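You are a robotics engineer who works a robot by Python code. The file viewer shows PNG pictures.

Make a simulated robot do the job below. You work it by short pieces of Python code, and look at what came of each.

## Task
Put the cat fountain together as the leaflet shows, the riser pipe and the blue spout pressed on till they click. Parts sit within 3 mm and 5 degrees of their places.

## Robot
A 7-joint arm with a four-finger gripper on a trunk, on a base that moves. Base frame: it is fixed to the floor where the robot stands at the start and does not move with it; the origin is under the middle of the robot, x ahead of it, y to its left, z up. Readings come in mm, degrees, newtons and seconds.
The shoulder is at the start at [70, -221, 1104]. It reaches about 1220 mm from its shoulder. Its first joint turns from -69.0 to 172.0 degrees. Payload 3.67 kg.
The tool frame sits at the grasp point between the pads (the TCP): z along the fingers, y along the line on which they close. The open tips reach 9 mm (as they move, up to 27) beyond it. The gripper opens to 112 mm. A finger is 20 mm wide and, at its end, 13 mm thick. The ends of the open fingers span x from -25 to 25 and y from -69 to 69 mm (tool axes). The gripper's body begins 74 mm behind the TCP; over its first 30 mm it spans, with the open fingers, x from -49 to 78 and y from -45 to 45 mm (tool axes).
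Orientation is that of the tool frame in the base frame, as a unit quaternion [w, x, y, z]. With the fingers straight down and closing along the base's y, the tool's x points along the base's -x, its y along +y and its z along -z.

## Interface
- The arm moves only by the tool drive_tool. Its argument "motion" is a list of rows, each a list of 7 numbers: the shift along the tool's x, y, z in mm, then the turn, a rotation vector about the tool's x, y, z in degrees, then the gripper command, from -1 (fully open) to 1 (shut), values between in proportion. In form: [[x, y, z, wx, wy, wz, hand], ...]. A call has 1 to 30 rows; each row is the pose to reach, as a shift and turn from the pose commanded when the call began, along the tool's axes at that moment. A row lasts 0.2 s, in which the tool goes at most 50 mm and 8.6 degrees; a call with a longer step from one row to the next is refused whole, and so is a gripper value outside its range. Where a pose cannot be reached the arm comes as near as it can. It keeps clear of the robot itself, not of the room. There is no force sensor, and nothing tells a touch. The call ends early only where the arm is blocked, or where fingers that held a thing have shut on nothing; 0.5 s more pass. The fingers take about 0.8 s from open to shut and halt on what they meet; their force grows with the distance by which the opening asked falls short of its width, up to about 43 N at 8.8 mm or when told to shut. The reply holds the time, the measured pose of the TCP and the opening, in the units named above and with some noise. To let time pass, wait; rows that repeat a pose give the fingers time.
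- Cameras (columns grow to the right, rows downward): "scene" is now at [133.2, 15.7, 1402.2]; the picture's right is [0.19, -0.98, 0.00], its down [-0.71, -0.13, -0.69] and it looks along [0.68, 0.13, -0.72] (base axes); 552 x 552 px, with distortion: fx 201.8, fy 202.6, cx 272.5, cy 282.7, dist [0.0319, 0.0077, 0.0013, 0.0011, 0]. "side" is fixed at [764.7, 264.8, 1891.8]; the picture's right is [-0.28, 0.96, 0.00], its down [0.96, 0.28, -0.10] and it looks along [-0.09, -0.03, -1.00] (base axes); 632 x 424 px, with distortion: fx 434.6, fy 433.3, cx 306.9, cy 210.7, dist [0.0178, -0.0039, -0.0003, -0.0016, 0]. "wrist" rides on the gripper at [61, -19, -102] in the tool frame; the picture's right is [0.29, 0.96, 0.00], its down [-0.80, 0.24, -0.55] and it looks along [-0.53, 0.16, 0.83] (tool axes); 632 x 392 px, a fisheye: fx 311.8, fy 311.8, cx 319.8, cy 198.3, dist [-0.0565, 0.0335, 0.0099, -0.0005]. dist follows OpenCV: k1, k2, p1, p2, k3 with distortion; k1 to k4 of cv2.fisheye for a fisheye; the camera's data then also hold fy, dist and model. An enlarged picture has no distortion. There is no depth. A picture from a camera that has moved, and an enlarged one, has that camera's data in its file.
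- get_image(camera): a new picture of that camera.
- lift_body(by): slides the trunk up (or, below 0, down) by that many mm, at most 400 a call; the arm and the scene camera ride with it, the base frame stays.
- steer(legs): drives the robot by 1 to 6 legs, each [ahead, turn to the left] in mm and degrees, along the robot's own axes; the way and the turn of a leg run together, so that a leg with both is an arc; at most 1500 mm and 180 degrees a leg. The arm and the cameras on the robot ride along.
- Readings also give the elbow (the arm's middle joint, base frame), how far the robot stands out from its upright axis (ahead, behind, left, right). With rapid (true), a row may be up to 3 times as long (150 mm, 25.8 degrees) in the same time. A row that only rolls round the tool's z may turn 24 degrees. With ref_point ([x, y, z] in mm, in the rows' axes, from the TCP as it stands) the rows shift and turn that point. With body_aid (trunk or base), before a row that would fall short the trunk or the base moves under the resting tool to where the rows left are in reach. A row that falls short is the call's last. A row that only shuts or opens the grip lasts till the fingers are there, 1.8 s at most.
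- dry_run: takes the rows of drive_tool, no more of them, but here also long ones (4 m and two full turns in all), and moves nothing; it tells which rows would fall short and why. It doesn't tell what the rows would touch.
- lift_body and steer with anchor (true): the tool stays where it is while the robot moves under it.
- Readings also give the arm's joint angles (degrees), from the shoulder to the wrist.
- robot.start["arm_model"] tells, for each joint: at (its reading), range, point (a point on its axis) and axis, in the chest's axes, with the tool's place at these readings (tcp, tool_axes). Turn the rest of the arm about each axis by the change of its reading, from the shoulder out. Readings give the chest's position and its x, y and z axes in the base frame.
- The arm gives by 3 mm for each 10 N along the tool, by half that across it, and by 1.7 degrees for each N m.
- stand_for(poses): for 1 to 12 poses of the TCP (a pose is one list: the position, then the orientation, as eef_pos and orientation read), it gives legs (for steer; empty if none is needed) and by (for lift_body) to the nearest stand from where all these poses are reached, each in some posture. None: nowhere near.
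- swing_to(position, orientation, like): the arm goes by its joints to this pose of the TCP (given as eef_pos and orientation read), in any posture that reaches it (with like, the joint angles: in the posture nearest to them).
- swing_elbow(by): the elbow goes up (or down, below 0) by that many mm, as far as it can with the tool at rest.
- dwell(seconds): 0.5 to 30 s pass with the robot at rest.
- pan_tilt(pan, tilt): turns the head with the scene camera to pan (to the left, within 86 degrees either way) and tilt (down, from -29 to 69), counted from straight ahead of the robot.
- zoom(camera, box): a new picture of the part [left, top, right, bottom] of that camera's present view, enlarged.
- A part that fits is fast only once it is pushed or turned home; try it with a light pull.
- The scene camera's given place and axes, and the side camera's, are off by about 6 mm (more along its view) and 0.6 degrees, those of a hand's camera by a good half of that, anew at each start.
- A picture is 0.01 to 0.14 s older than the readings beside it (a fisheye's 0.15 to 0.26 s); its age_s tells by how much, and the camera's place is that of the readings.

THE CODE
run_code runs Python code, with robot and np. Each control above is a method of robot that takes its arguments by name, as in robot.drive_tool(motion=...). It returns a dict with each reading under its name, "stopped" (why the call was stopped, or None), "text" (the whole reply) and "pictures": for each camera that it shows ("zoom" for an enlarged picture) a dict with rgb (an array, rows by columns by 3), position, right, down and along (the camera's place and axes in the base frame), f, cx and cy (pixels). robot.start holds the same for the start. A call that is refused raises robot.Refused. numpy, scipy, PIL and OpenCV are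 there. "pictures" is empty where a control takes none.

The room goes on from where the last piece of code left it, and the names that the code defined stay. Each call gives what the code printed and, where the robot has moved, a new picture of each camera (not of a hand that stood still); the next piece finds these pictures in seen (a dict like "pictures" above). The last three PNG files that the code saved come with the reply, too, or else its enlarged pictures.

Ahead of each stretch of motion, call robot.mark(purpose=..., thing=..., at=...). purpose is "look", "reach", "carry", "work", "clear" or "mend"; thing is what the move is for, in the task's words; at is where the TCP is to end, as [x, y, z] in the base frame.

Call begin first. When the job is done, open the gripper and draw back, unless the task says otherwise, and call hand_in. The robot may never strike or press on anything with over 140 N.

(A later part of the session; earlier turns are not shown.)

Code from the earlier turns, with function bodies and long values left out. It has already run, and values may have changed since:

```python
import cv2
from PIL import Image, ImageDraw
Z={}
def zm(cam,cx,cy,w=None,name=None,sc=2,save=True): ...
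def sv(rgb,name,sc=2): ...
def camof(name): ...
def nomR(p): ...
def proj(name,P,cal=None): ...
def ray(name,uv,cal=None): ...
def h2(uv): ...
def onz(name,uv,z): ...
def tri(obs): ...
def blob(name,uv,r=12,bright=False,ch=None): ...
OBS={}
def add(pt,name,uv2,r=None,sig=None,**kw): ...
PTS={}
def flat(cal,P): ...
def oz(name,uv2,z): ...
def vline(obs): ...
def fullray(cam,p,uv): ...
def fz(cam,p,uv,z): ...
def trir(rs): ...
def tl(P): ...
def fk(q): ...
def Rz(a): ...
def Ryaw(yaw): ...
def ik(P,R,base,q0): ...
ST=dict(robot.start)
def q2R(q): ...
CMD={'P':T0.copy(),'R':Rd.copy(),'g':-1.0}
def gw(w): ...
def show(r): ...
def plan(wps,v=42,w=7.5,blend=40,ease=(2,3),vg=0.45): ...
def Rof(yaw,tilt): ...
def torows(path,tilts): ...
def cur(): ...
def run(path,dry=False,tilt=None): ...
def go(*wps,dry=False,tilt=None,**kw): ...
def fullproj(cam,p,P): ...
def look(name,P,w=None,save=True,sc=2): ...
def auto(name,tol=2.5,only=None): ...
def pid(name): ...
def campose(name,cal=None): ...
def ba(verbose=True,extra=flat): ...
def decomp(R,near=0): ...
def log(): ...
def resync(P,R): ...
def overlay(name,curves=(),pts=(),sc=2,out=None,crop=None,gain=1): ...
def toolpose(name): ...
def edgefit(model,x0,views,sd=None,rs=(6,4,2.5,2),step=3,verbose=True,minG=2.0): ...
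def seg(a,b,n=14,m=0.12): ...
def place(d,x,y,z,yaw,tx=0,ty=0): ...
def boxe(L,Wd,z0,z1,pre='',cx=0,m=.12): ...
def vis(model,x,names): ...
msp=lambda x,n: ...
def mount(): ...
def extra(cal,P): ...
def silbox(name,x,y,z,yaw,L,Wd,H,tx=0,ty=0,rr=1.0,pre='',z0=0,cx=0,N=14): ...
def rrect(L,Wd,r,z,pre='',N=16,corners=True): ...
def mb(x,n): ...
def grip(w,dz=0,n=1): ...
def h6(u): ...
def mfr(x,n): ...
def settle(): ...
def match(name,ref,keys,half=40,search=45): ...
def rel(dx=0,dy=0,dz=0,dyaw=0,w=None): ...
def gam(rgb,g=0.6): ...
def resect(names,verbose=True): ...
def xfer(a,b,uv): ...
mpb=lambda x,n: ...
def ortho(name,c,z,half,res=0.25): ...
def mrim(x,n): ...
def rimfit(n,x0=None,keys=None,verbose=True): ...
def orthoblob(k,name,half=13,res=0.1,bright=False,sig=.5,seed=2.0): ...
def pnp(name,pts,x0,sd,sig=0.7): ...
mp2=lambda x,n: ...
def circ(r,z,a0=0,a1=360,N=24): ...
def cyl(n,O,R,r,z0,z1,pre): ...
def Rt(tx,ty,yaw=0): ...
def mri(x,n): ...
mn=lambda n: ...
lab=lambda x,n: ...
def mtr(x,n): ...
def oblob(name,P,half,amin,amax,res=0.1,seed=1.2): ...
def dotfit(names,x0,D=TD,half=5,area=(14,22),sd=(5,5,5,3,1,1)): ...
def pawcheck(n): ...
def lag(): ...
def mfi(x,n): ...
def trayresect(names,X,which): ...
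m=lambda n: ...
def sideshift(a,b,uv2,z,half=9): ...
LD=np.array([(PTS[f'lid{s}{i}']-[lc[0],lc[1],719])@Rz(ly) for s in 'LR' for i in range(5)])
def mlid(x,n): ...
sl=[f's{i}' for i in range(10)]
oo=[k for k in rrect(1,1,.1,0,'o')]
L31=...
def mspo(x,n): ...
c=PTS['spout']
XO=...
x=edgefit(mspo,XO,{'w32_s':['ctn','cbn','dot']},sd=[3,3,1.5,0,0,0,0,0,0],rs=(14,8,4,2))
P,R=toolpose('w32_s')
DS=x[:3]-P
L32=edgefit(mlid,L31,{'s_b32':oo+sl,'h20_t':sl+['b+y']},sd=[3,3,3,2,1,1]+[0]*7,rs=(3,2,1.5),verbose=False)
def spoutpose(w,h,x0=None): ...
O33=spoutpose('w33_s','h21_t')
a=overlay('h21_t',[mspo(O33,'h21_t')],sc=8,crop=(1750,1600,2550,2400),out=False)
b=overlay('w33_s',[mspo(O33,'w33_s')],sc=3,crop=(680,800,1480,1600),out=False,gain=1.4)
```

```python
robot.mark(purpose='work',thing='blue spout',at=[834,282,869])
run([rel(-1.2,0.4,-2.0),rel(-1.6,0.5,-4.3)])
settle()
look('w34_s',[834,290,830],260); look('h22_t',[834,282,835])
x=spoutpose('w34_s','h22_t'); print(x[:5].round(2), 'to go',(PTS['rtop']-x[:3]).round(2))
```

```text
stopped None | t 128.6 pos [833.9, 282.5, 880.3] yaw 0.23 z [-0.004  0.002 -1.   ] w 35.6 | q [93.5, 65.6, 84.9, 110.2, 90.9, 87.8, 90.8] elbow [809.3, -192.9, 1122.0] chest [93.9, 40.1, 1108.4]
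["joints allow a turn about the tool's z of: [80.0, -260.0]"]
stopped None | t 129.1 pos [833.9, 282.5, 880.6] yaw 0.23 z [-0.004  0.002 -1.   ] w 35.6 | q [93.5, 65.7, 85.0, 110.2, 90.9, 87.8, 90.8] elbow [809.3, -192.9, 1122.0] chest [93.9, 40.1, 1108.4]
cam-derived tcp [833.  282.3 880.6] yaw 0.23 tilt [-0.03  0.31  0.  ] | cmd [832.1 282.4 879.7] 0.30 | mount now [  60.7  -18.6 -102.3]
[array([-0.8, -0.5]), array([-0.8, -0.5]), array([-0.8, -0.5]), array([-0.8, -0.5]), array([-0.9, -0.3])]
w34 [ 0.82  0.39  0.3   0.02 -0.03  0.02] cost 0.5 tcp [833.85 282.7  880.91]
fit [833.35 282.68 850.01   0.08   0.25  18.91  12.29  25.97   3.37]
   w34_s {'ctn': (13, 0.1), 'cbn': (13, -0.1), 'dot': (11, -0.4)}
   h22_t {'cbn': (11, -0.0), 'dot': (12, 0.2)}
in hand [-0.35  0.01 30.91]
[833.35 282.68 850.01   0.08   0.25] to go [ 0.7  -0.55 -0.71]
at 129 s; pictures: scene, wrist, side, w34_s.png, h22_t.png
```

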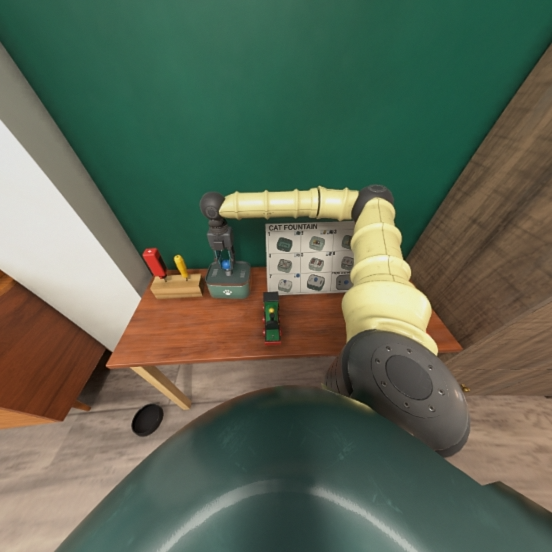

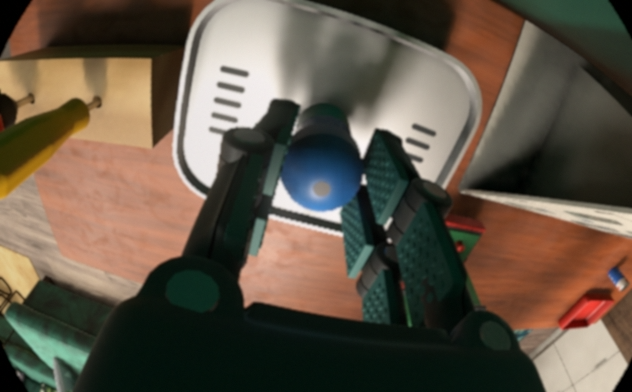

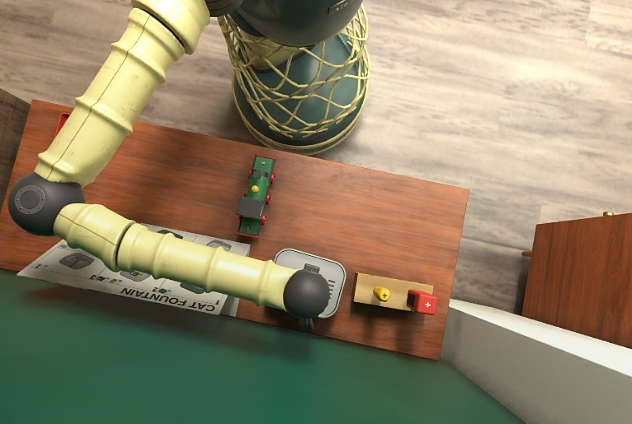

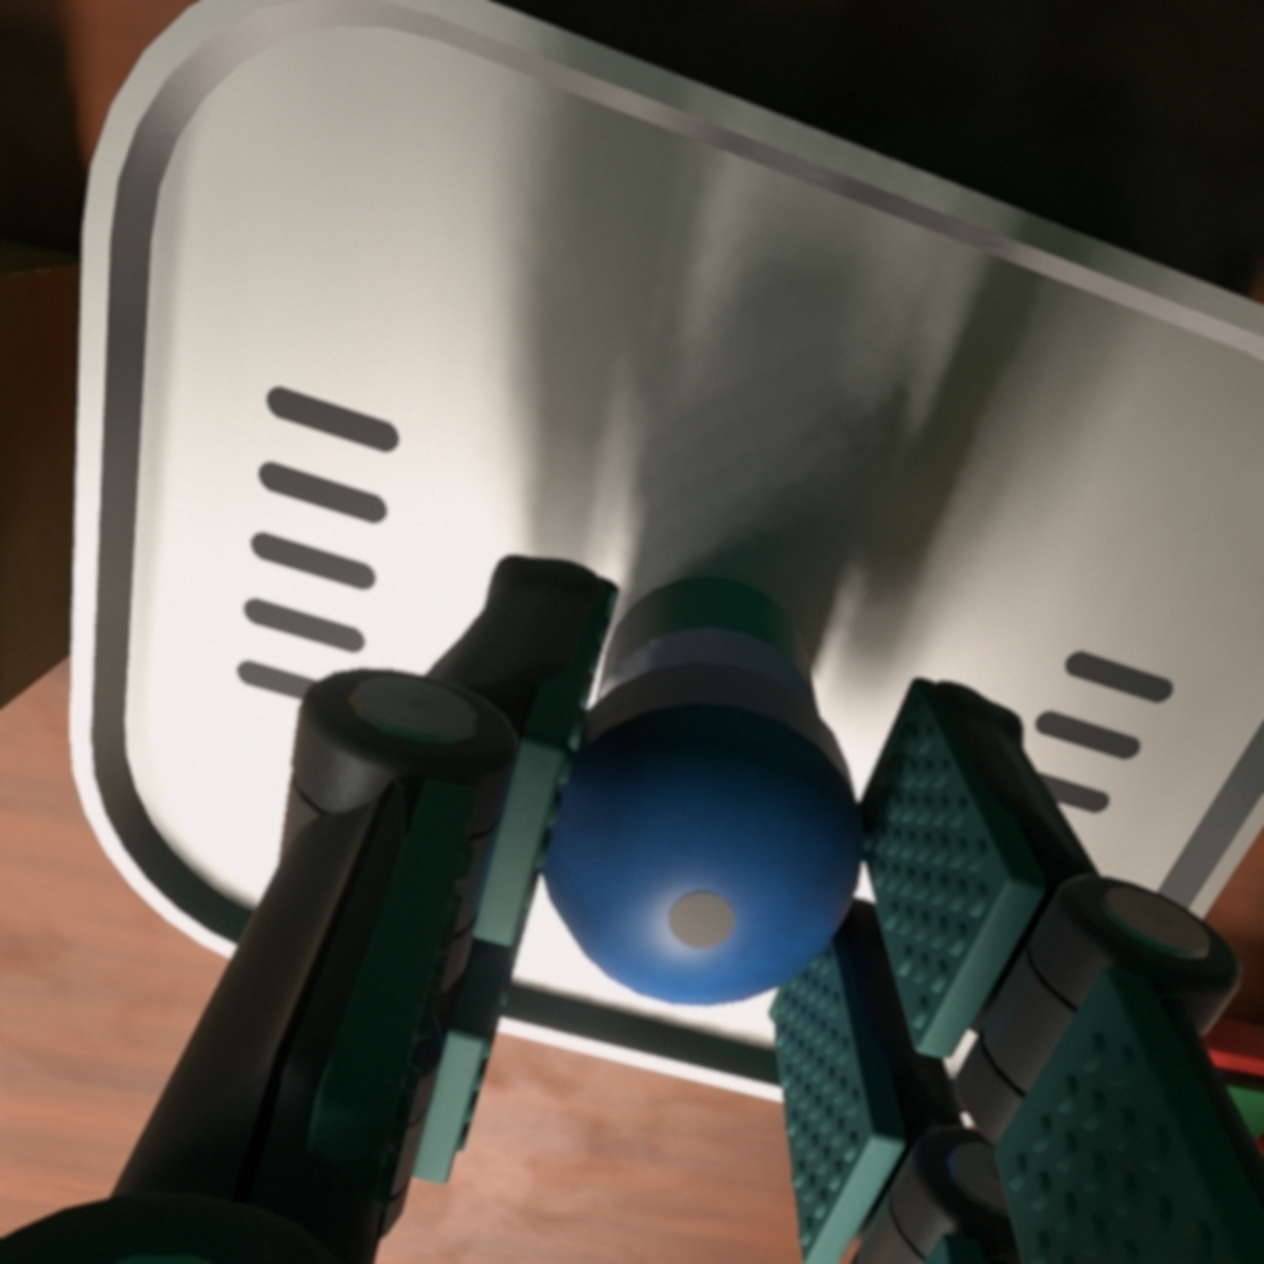

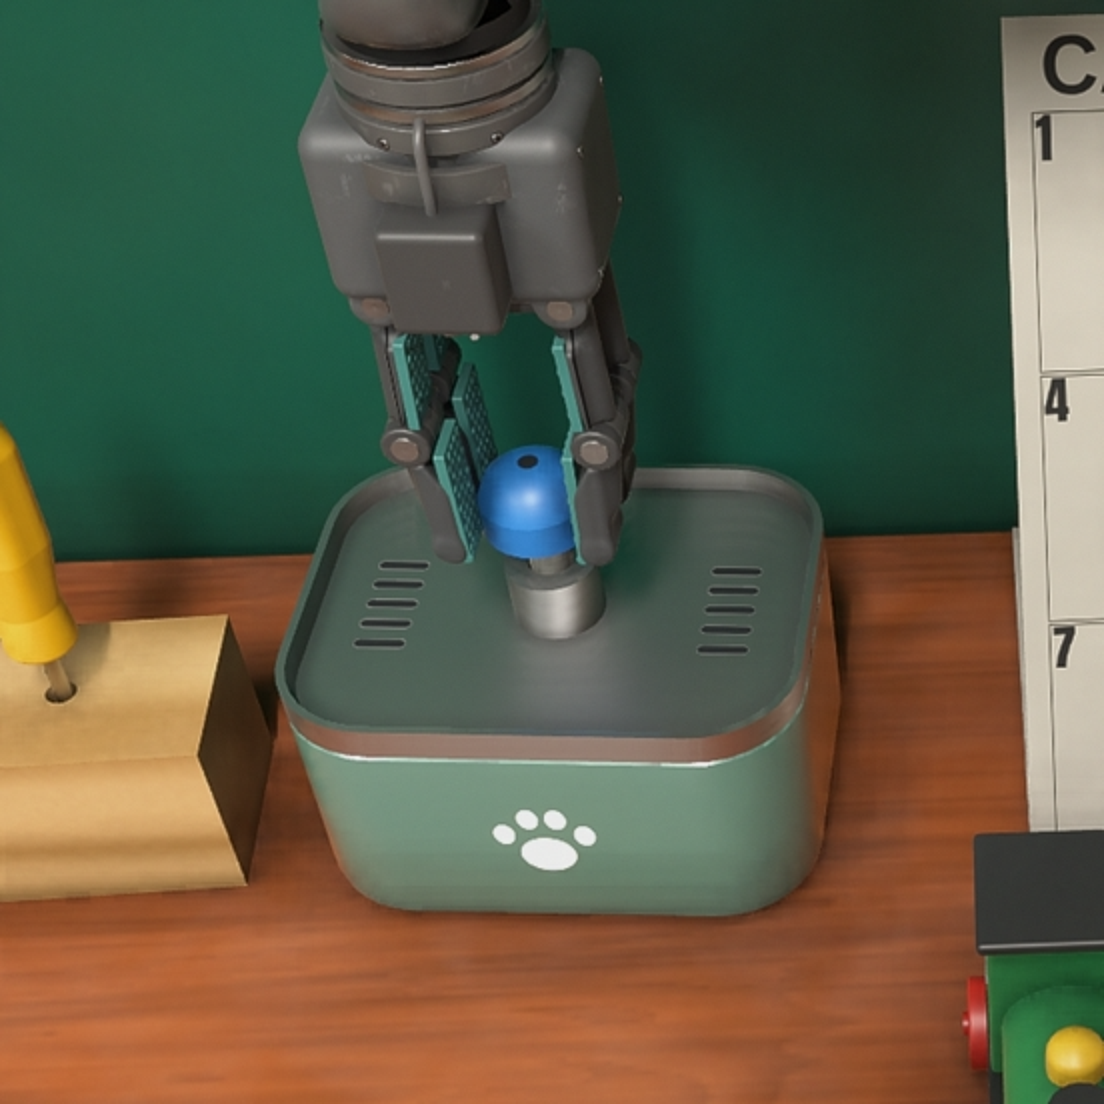

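```python
run([rel(0.4,-0.3,-1.5),rel(0.45,-0.35,-4),rel(0.45,-0.35,-7),rel(0.45,-0.35,-10)])
settle(); print('lag',lag())
look('w35_s',[834,290,830],260); look('h23_t',[834,282,835])
x=spoutpose('w35_s','h23_t'); print(x[:5].round(2), 'to go',(PTS['rtop']-x[:3]).round(2))
```

```text
stopped None | t 130.2 pos [834.0, 282.4, 870.5] yaw 0.23 z [-0.004 -0.    -1.   ] w 35.6 | q [93.0, 65.6, 84.4, 110.2, 90.3, 87.0, 90.8] elbow [807.0, -197.5, 1116.6] chest [94.0, 40.2, 1108.4]
["joints allow a turn about the tool's z of: [80.0, -260.0]"]
stopped None | t 130.7 pos [833.9, 282.3, 870.7] yaw 0.23 z [-0.004  0.002 -1.   ] w 35.6 | q [93.0, 65.6, 84.4, 110.2, 90.4, 87.0, 90.8] elbow [807.0, -197.5, 1116.6] chest [94.0, 40.1, 1108.4]
cam-derived tcp [834.4 282.3 870.4] yaw 0.20 tilt [0.03 0.27 0.  ] | cmd [832.6 282.  869.7] 0.30 | mount now [  62.1  -18.7 -102. ]
lag 1.0
fail S1
[None, array([ 0.7, -0.3]), array([ 0.7, -0.4]), array([ 0.6, -0.4]), array([ 0.5, -0. ])]
w35 [-0.42  0.23  0.45  0.02  0.02  0.03] cost 0.3 tcp [833.99 282.56 870.85]
fit [833.47 282.59 839.93   0.11   0.26  18.91  12.29  25.97   3.37]
   w35_s {'ctn': (13, 0.2), 'cbn': (11, -0.2), 'dot': (11, -0.5)}
   h23_t {'cbn': (11, -0.1), 'dot': (12, 0.2)}
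in hand [-0.36 -0.01 30.93]
[833.47 282.59 839.93   0.11   0.26] to go [ 0.58 -0.47  9.37]
at 131 s; pictures: scene, wrist, side, w35_s.png, h23_t.png
```

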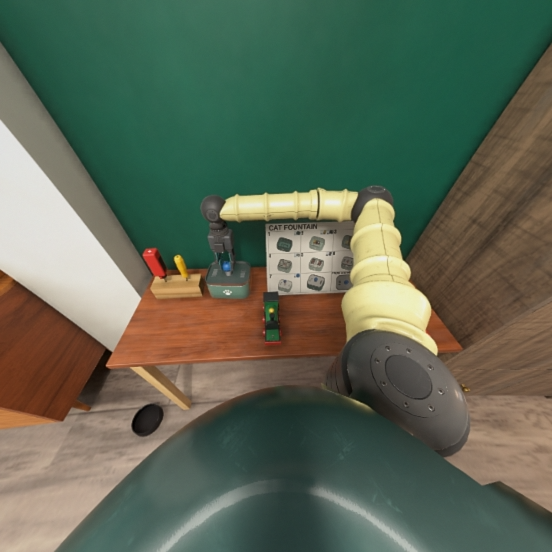

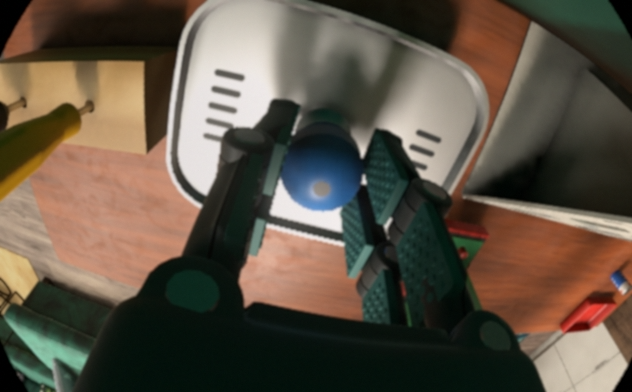

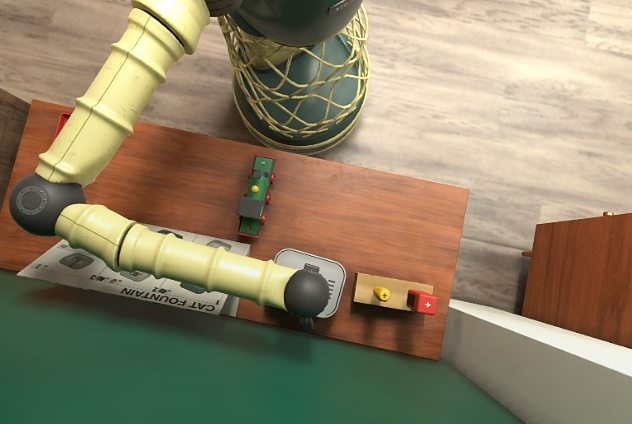

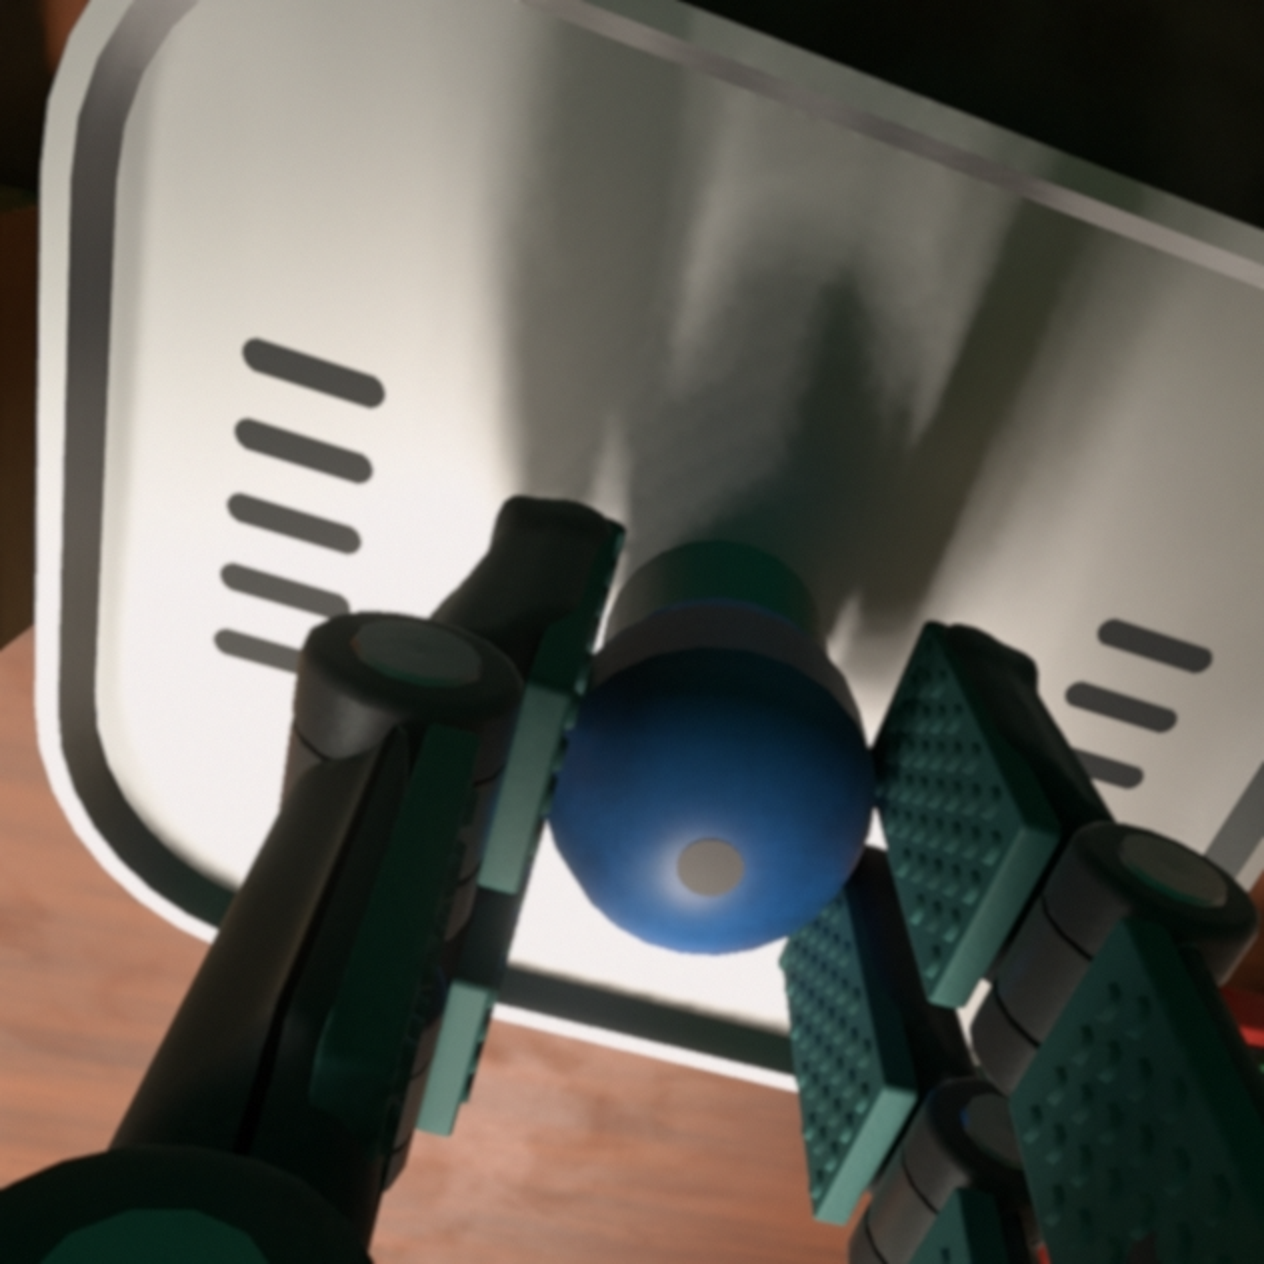

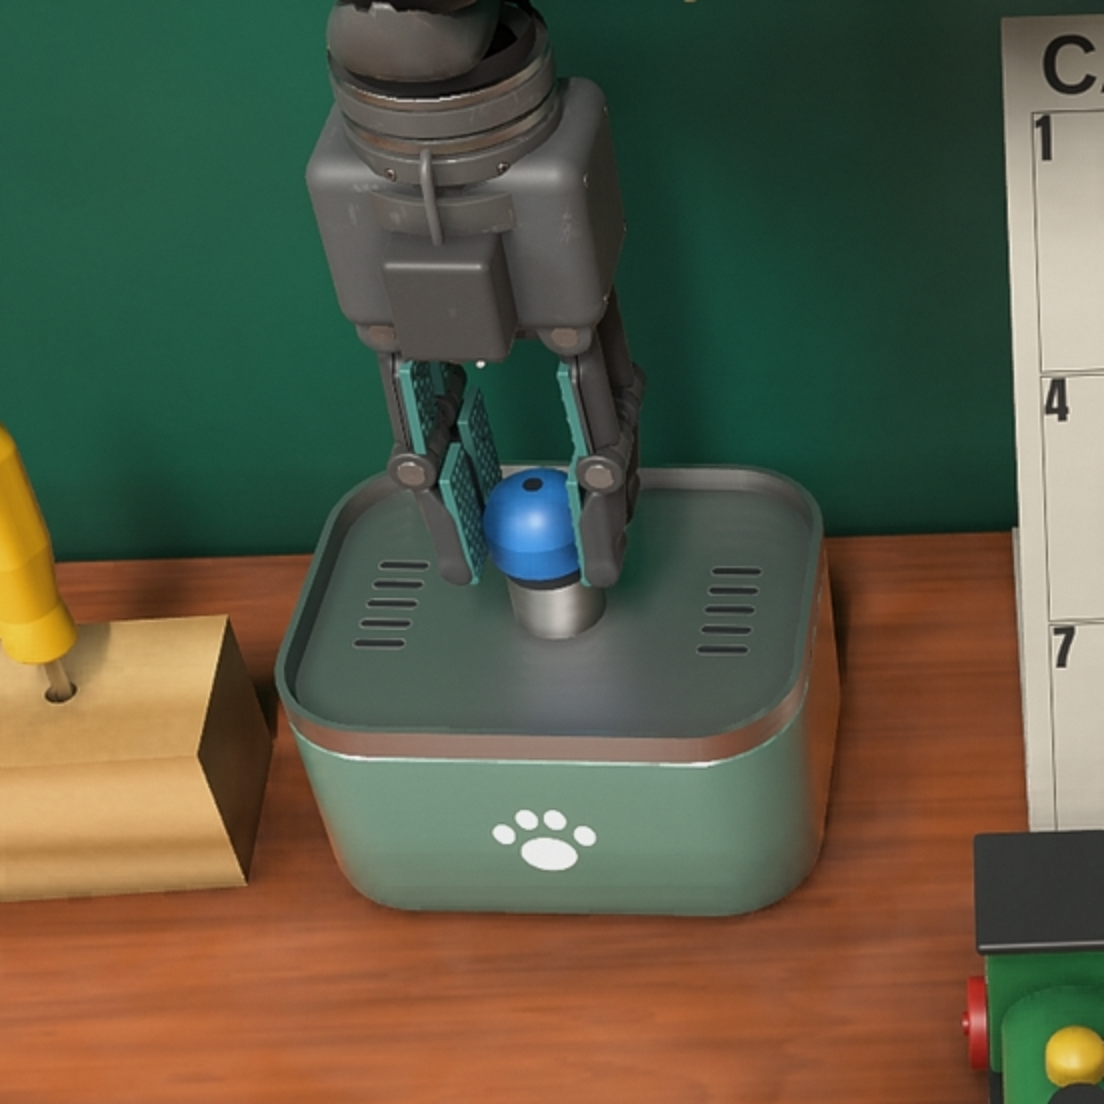

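```python
robot.mark(purpose='work',thing='blue spout',at=[834,282,864])
run([rel(0.2,-0.15,-2.5),rel(0.3,-0.25,-5),rel(0.3,-0.25,-7.5),rel(0.3,-0.25,-10)])
print('lag',lag())
look('h24_t',[834,282,835]); look('w36_s',[834,290,830],260)
x=spoutpose('w36_s','h24_t'); print(x[:5].round(2), 'to go',(PTS['rtop']-x[:3]).round(2))
```

```text
stopped None | t 131.7 pos [833.7, 282.6, 866.9] yaw 0.23 z [ 0.002 -0.004 -1.   ] w 35.6 | q [92.9, 65.5, 84.1, 110.1, 90.0, 86.7, 90.9] elbow [805.6, -194.0, 1119.4] chest [93.1, 39.0, 1109.0]
["joints allow a turn about the tool's z of: [80.0, -260.0]"]
lag 7.199999999999932
fail S1
[None, array([1.2, 0.4]), array([1.2, 0.4]), array([1.1, 0.4]), array([1. , 0.9])]
w36 [-0.79 -0.5   0.66 -0.01  0.04  0.02] cost 0.7 tcp [834.08 282.64 868.13]
fit [833.64 282.56 837.1   -0.09   0.05  18.91  12.29  25.97   3.37]
   w36_s {'ctn': (13, 0.2), 'cbn': (10, 0.0), 'dot': (12, -0.5)}
   h24_t {'cbn': (9, -0.1), 'dot': (12, 0.1)}
in hand [-0.42  0.01 31.02]
[833.64 282.56 837.1   -0.09   0.05] to go [ 0.41 -0.43 12.19]
at 132 s; pictures: scene, wrist, side, h24_t.png, w36_s.png
```

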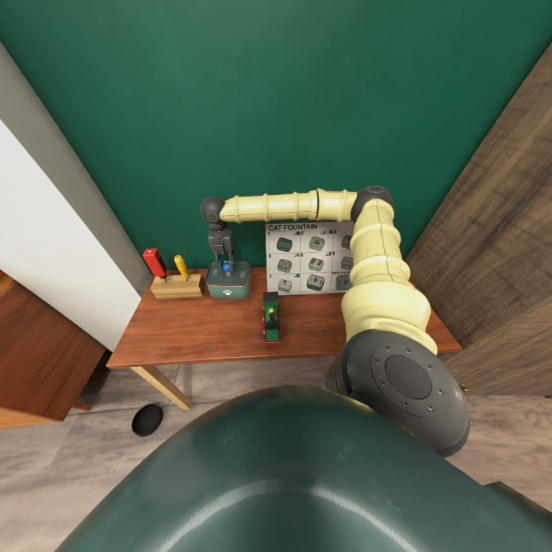

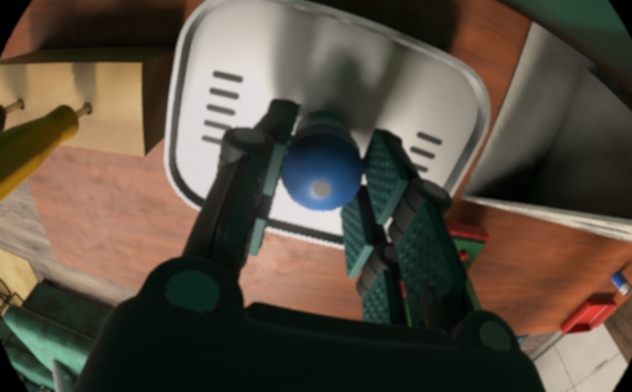

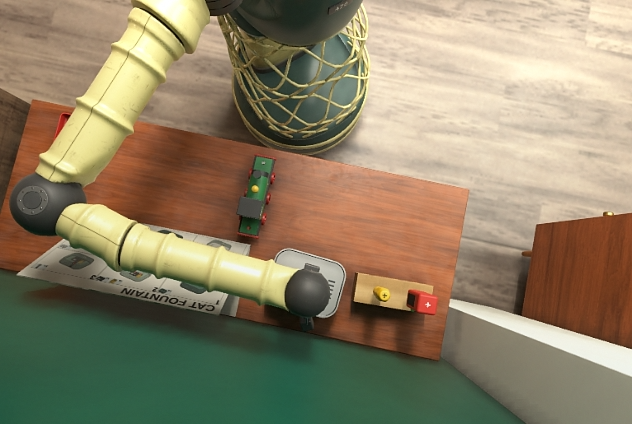

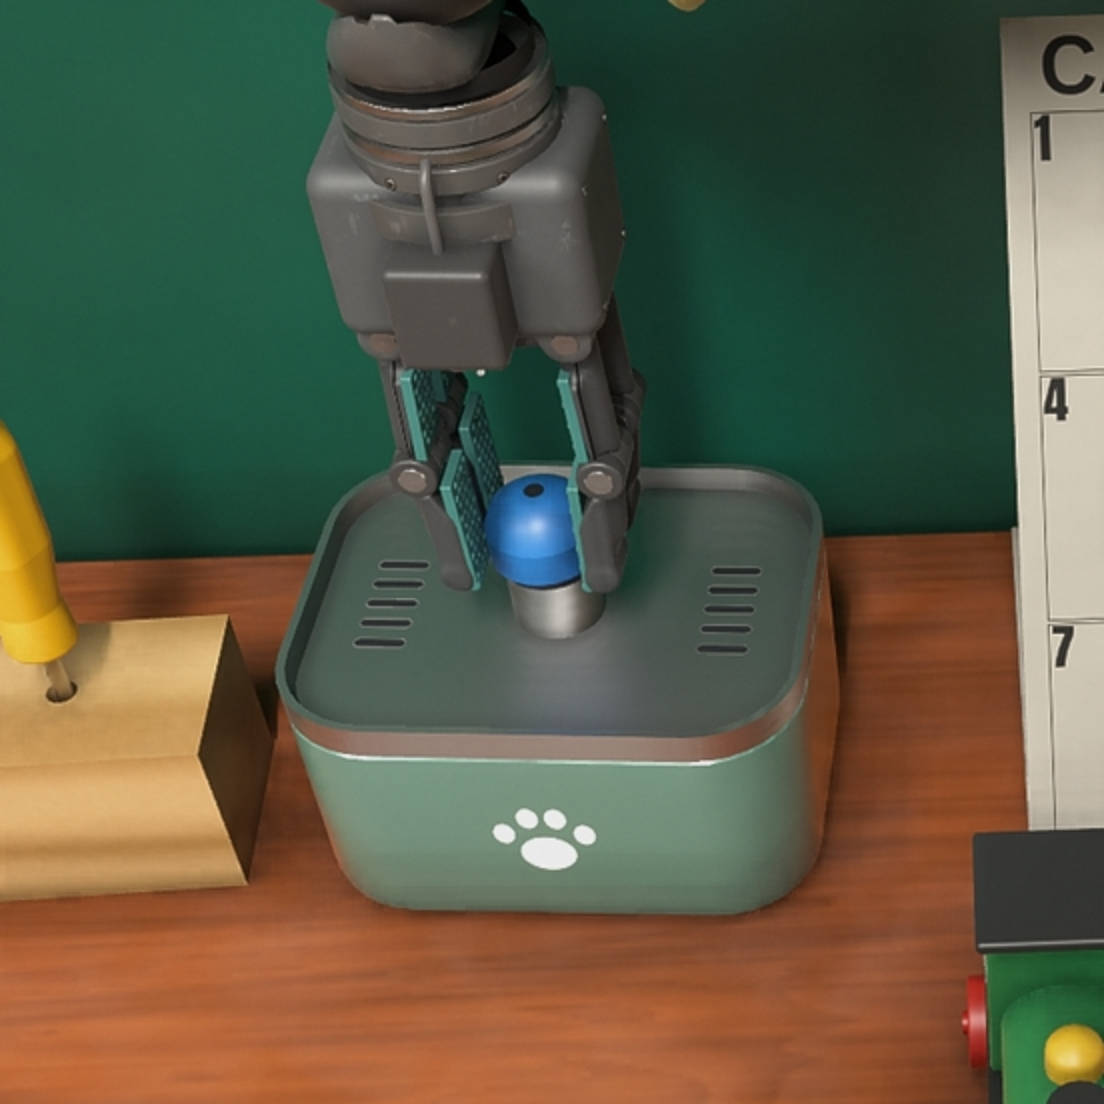

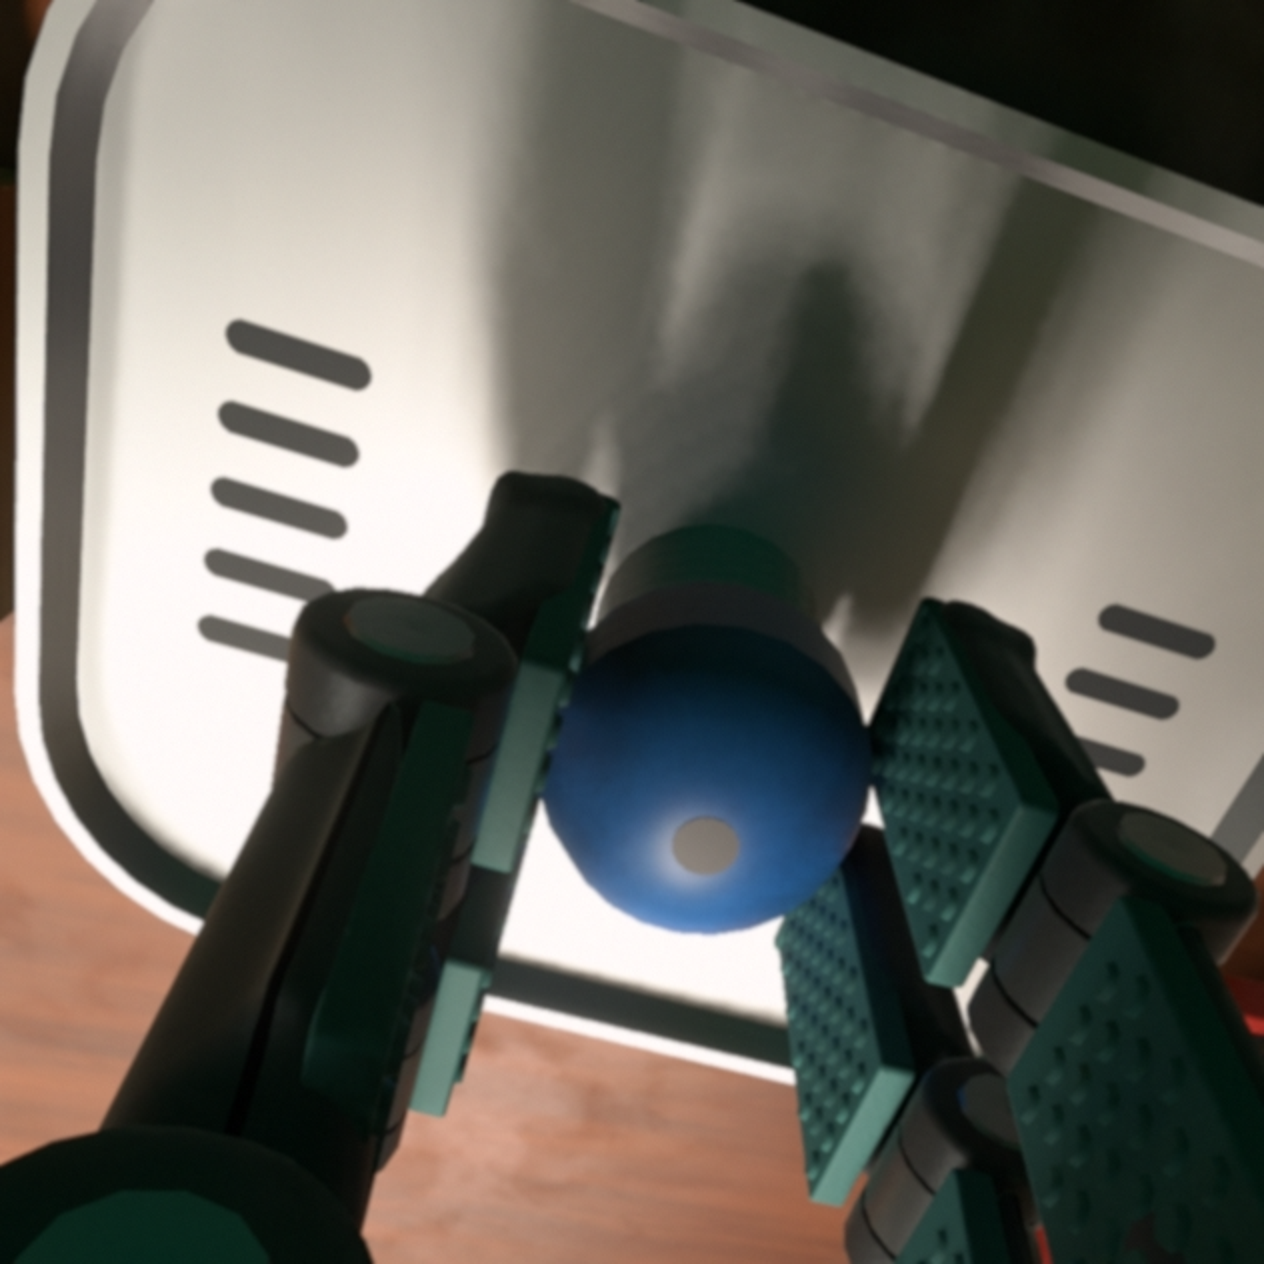

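```python
run([rel(0,0,-2),rel(0,0,-4)])
print('lag',lag())
look('h25_t',[834,282,835]); look('w37_s',[834,290,830],260,save=False)
x=spoutpose('w37_s','h25_t'); print(x[:5].round(2), 'to go',(PTS['rtop']-x[:3]).round(2))
```

```text
stopped None | t 132.6 pos [834.2, 282.4, 867.1] yaw 0.00 z [ 0.002  0.    -1.   ] w 35.6 | q [92.9, 65.5, 84.0, 110.1, 90.0, 86.4, 90.9] elbow [805.6, -194.0, 1119.4] chest [93.1, 39.5, 1108.8]
["joints allow a turn about the tool's z of: [80.0, -260.0]"]
lag 11.399999999999977
fail S1
[None, array([ 1.3, -0. ]), array([ 1.2, -0. ]), array([1.1, 0. ]), array([1.2, 0.9])]
w37 [-0.71 -0.24  1.19 -0.02  0.04 -0.03] cost 1.0 tcp [833.6  282.96 868.03]
fit [833.38 283.06 837.36   0.15  -0.12  18.91  12.29  25.97   3.37]
   w37_s {'ctn': (13, 0.2), 'cbn': (10, -0.1), 'dot': (10, -0.3)}
   h25_t {'cbn': (9, -0.1), 'dot': (12, 0.1)}
in hand [-0.29 -0.04 30.67]
[833.38 283.06 837.36   0.15  -0.12] to go [ 0.67 -0.94 11.93]
at 133 s; pictures: scene, wrist, side, h25_t.png
```

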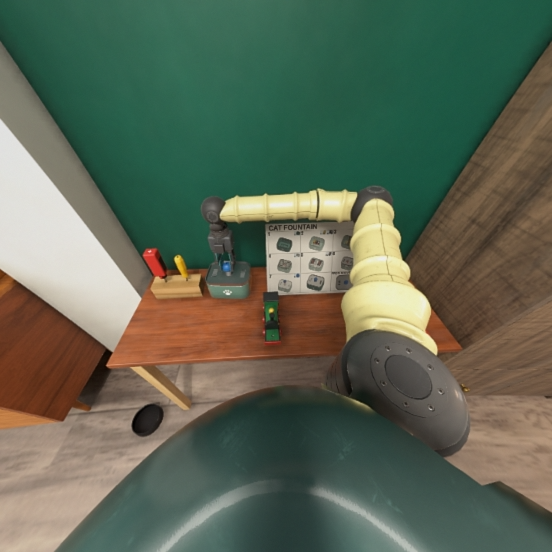

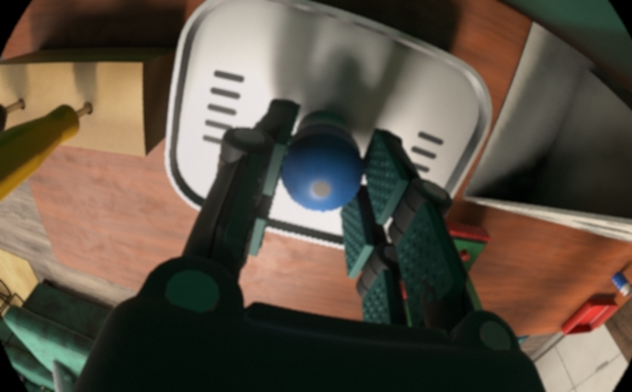

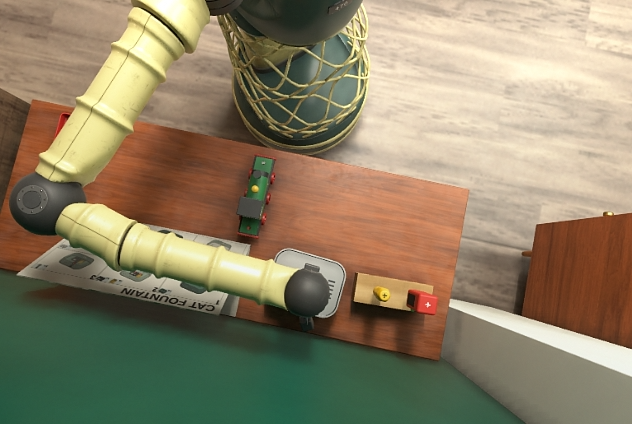

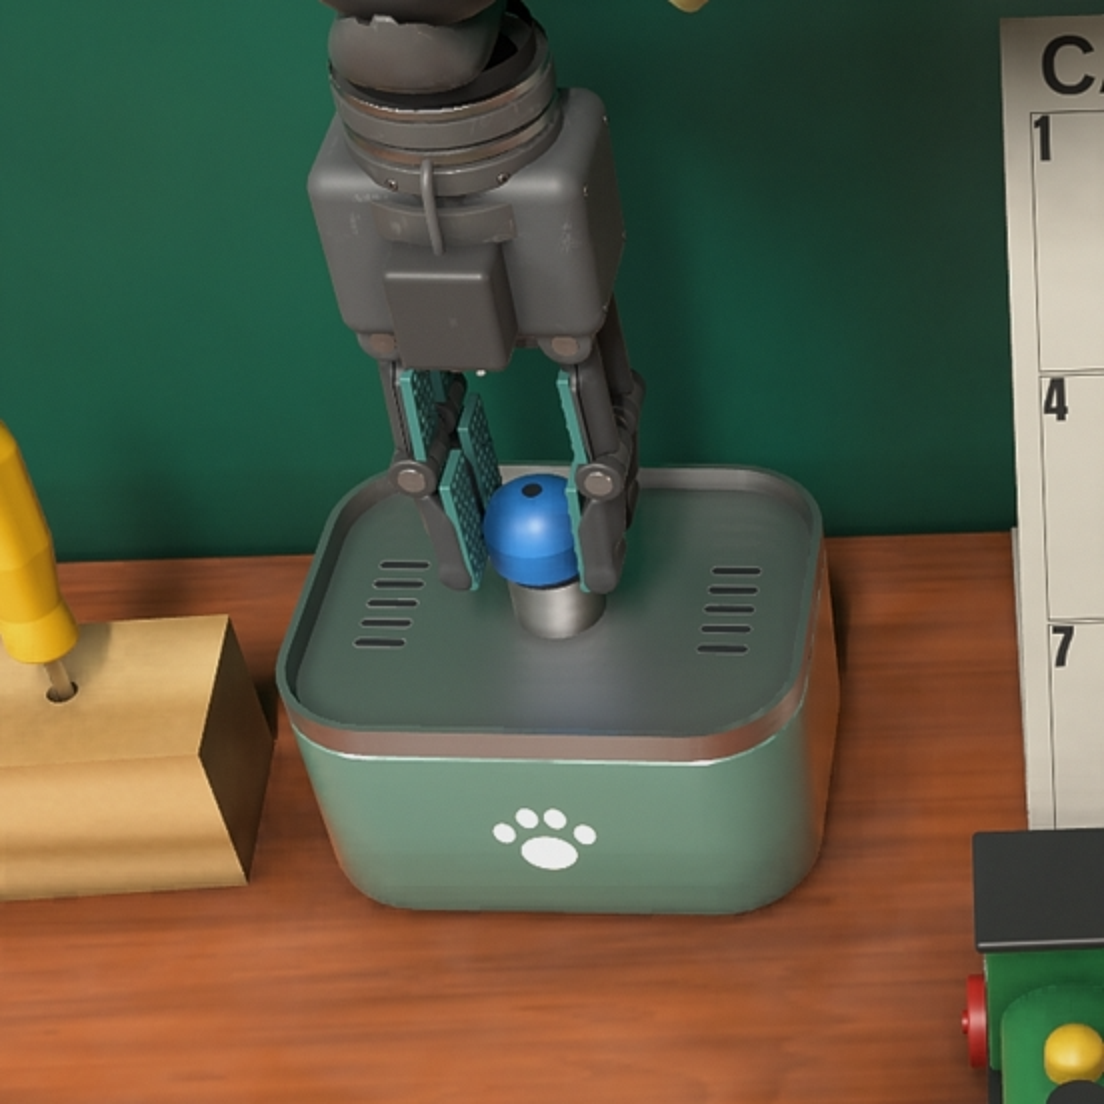

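```python
robot.mark(purpose='work',thing='blue spout',at=[834,282,873])
z0=CMD['P'][2]
run([rel(0,0,z-z0) for z in (860,864,867.3,870,872.4)])
settle(); print('lag',lag())
look('h26_t',[834,282,835]); look('w38_s',[834,290,830],260,save=False)
pawcheck('h23_t'); pawcheck('h26_t')
for n in ('h23_t','h26_t'):
    print(n,[(blob(n,proj(n,PTS[f'S{i}']),5)-proj(n,PTS[f'S{i}'])).round(1) for i in (0,4,5,9)])
a=Z['h23_t']['rgb'][200:420,120:440]; b=Z['h26_t']['rgb'][200:420,120:440]
sv(np.vstack([a,b]),'cmp',3)
```

```text
stopped None | t 133.9 pos [834.0, 283.2, 871.6] yaw 0.11 z [-0.     0.002 -1.   ] w 35.6 | q [93.6, 65.7, 84.0, 110.5, 90.3, 86.7, 91.1] elbow [807.5, -199.3, 1116.8] chest [95.0, 40.0, 1108.2]
["joints allow a turn about the tool's z of: [80.0, -260.0]"]
stopped None | t 134.4 pos [834.0, 283.2, 871.6] yaw 0.00 z [ 0.     0.002 -1.   ] w 35.6 | q [93.6, 65.7, 84.0, 110.5, 90.3, 86.7, 91.1] elbow [807.5, -199.3, 1116.8] chest [94.9, 40.1, 1108.3]
cam-derived tcp [833.8 282.8 872.3] yaw 0.13 tilt [0.19 0.04 0.  ] | cmd [832.8 281.8 872.4] 0.30 | mount now [  61.3  -18.1 -103.1]
lag -0.7999999999999545
paw shift px [ 0.07 -0.06]
paw shift px [ 0.12 -0.06]
Traceback (most recent call last):
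  File "code79", line 8, in <module>
    print(n,[(blob(n,proj(n,PTS[f'S{i}']),5)-proj(n,PTS[f'S{i}'])).round(1) for i in (0,4,5,9)])
              ~~~~~~~~~~~~~~~~~~~~~~~~~~~~~~^~~~~~~~~~~~~~~~~~~~~
TypeError: unsupported operand type(s) for -: 'NoneType' and 'float'
at 134 s; pictures: scene, wrist, side, h26_t.png
```

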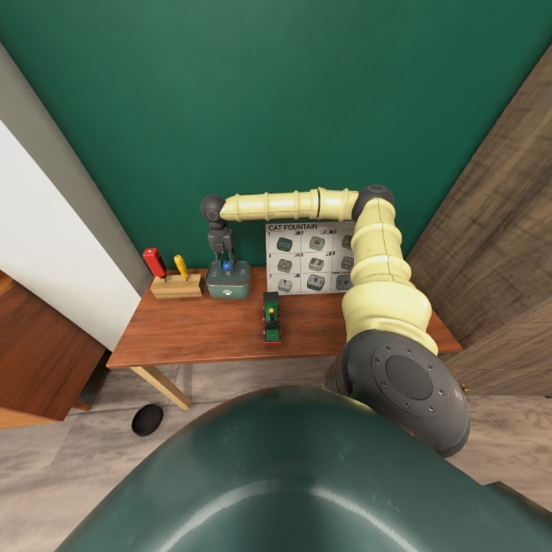

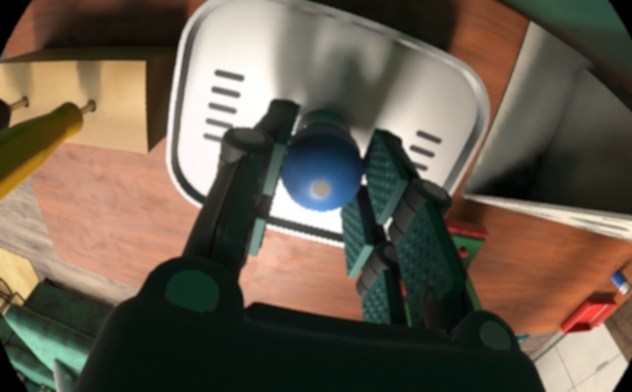

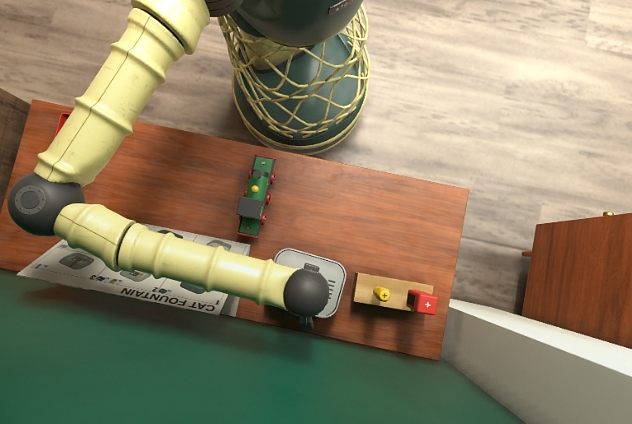

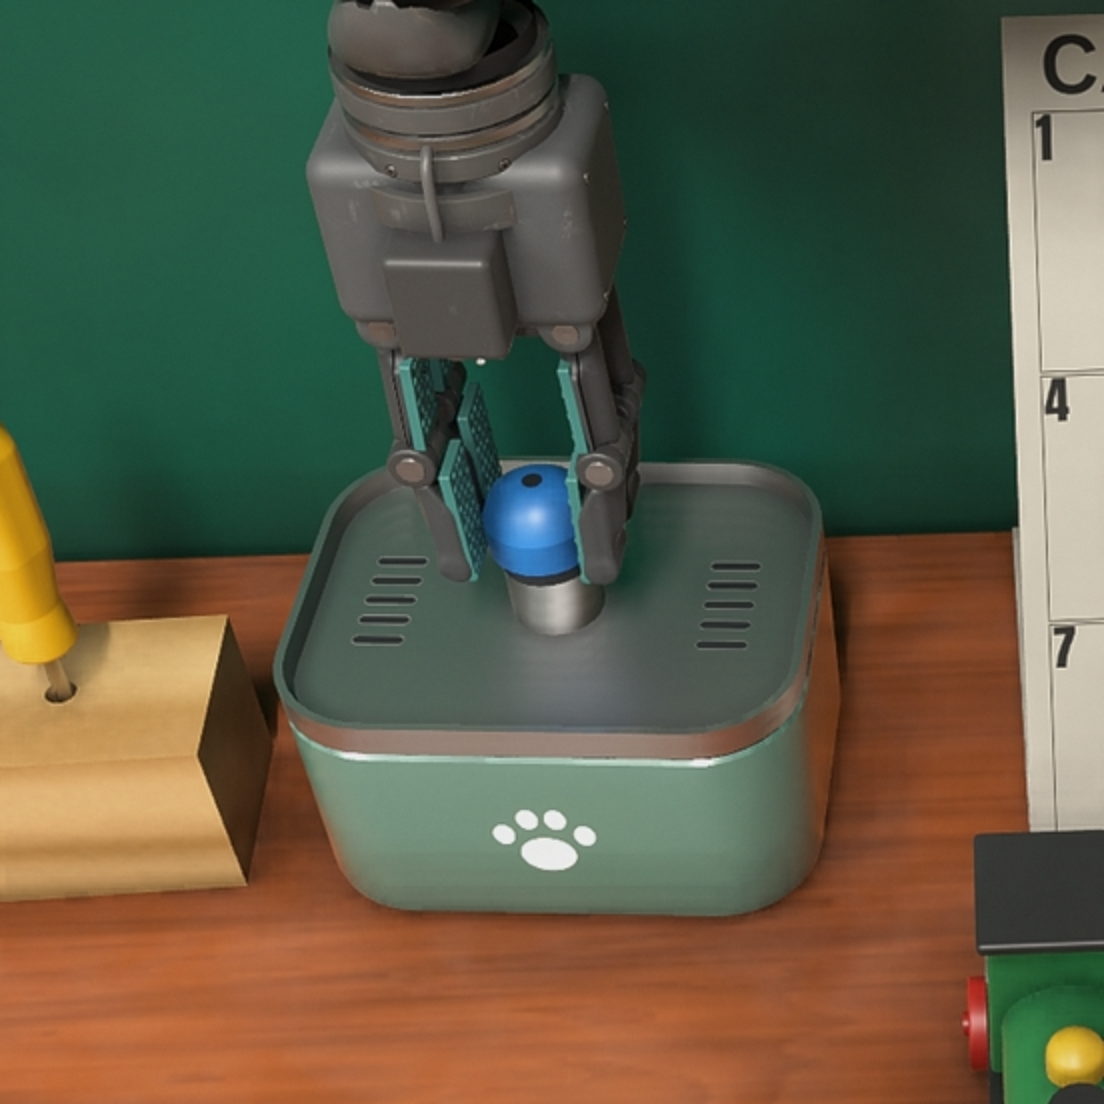

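```python
def shift(n1,n2,box):
    l,t,r,b=box; A=Z[n1]['rgb'][t:b,l:r].mean(2).astype(np.float32); B=Z[n2]['rgb'][t:b,l:r].mean(2).astype(np.float32)
    W=np.eye(2,3,dtype=np.float32); _,W=cv2.findTransformECC(A,B,W,cv2.MOTION_TRANSLATION,(3,200,1e-6),None,5); return W[:,2].round(2)
BX={'slotsL':(170,272,220,330),'slotsR':(343,275,388,334),'paw':(240,398,304,442)}
print('pulled',{k:shift('h23_t','h26_t',b) for k,b in BX.items()})
robot.mark(purpose='work',thing='blue spout',at=[834,282,868])
z0=CMD['P'][2]
run([rel(0.2,-0.3,869.5-z0),rel(0.3,-0.5,866.5-z0),rel(0.3,-0.5,863.5-z0)])
print('lag',lag())
look('h27_t',[834,282,835]); look('w39_s',[834,290,830],260,save=False)
print('set back',{k:shift('h23_t','h27_t',b) for k,b in BX.items()})
x=spoutpose('w39_s','h27_t'); print(x[:5].round(2), 'to go',(PTS['rtop']-x[:3]).round(2))
```

```text
Traceback (most recent call last):
  File "code80", line 5, in <module>
    print('pulled',{k:shift('h23_t','h26_t',b) for k,b in BX.items()})
                      ~~~~~^^^^^^^^^^^^^^^^^^^
  File "code80", line 3, in shift
    W=np.eye(2,3,dtype=np.float32); _,W=cv2.findTransformECC(A,B,W,cv2.MOTION_TRANSLATION,(3,200,1e-6),None,5); return W[:,2].round(2)
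                                        ~~~~~~~~~~~~~~~~~~~~^^^^^^^^^^^^^^^^^^^^^^^^^^^^^^^^^^^^^^^^^^^^^^^^^^
cv2.error: OpenCV(4.12.0) /io/opencv/modules/video/src/ecc.cpp:589: error: (-7:Iterations do not converge) The algorithm stopped before its convergence. The correlation is going to be minimized. Images may be uncorrelated or non-overlapped in function 'findTransformECC'
at 134 s; pictures: none, as the robot has not moved
```

```python
def imshift(n1,n2,box,m=4,s=8):
    l,t,r,b=box
    f=lambda a:cv2.resize(cv2.GaussianBlur(a.mean(2).astype(np.float32),(0,0),.7),None,fx=s,fy=s,interpolation=cv2.INTER_CUBIC)
    c=cv2.matchTemplate(f(Z[n2]['rgb'][t-m:b+m,l-m:r+m]),f(Z[n1]['rgb'][t:b,l:r]),cv2.TM_CCOEFF_NORMED); i,j=np.unravel_index(c.argmax(),c.shape)
    return (round(j/s-m,2),round(i/s-m,2),round(float(c.max()),2))
print('pulled',{k:imshift('h23_t','h26_t',b) for k,b in BX.items()})
print('px per mm of z',proj('h23_t',PTS['S2']+[0,0,1])-proj('h23_t',PTS['S2']))
```

```text
pulled {'slotsL': (np.float64(-0.75), np.float64(-1.88), 0.97), 'slotsR': (np.float64(-0.38), np.float64(-2.5), 0.99), 'paw': (np.float64(0.0), np.float64(0.0), 1.0)}
px per mm of z [-0.29049537 -1.02496763]
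at 134 s; pictures: none, as the robot has not moved
```

```python
robot.mark(purpose='work',thing='blue spout',at=[834,282,868])
z0=CMD['P'][2]
run([rel(0.2,-0.3,869.5-z0),rel(0.3,-0.5,866.5-z0),rel(0.3,-0.5,864.0-z0)])
print('lag',lag())
look('h27_t',[834,282,835]); look('w39_s',[834,290,830],260,save=False)
print('set back',{k:imshift('h23_t','h27_t',b) for k,b in BX.items()})
x=spoutpose('w39_s','h27_t'); print(x[:5].round(2), 'to go',(PTS['rtop']-x[:3]).round(2))
```

```text
stopped None | t 135.2 pos [833.3, 281.8, 868.5] yaw -0.00 z [ 0.002  0.008 -1.   ] w 35.6 | q [93.3, 65.8, 83.6, 110.6, 89.9, 86.1, 91.1] elbow [805.2, -199.9, 1120.6] chest [94.1, 39.8, 1109.3]
["joints allow a turn about the tool's z of: [80.0, -260.0]"]
lag 4.5
set back {'slotsL': (np.float64(0.25), np.float64(-0.25), 0.98), 'slotsR': (np.float64(0.12), np.float64(-0.12), 0.98), 'paw': (np.float64(0.0), np.float64(-0.5), 1.0)}
fail S1
[None, array([0.3, 0.2]), array([0.3, 0.2]), array([0.3, 0.2]), array([0.2, 0.1])]
w39 [-0.26 -0.16 -0.14  0.01  0.01  0.03] cost 0.2 tcp [833.36 281.91 868.49]
fit [833.03 282.07 837.43   0.32  -0.26  18.91  12.29  25.97   3.37]
   w39_s {'ctn': (13, -0.1), 'cbn': (10, 0.0), 'dot': (11, -0.3)}
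   h27_t {'cbn': (9, -0.1), 'dot': (12, 0.2)}
in hand [-0.45  0.04 31.06]
[833.03 282.07 837.43   0.32  -0.26] to go [ 1.01  0.05 11.86]
at 135 s; pictures: scene, wrist, side, h27_t.png
```

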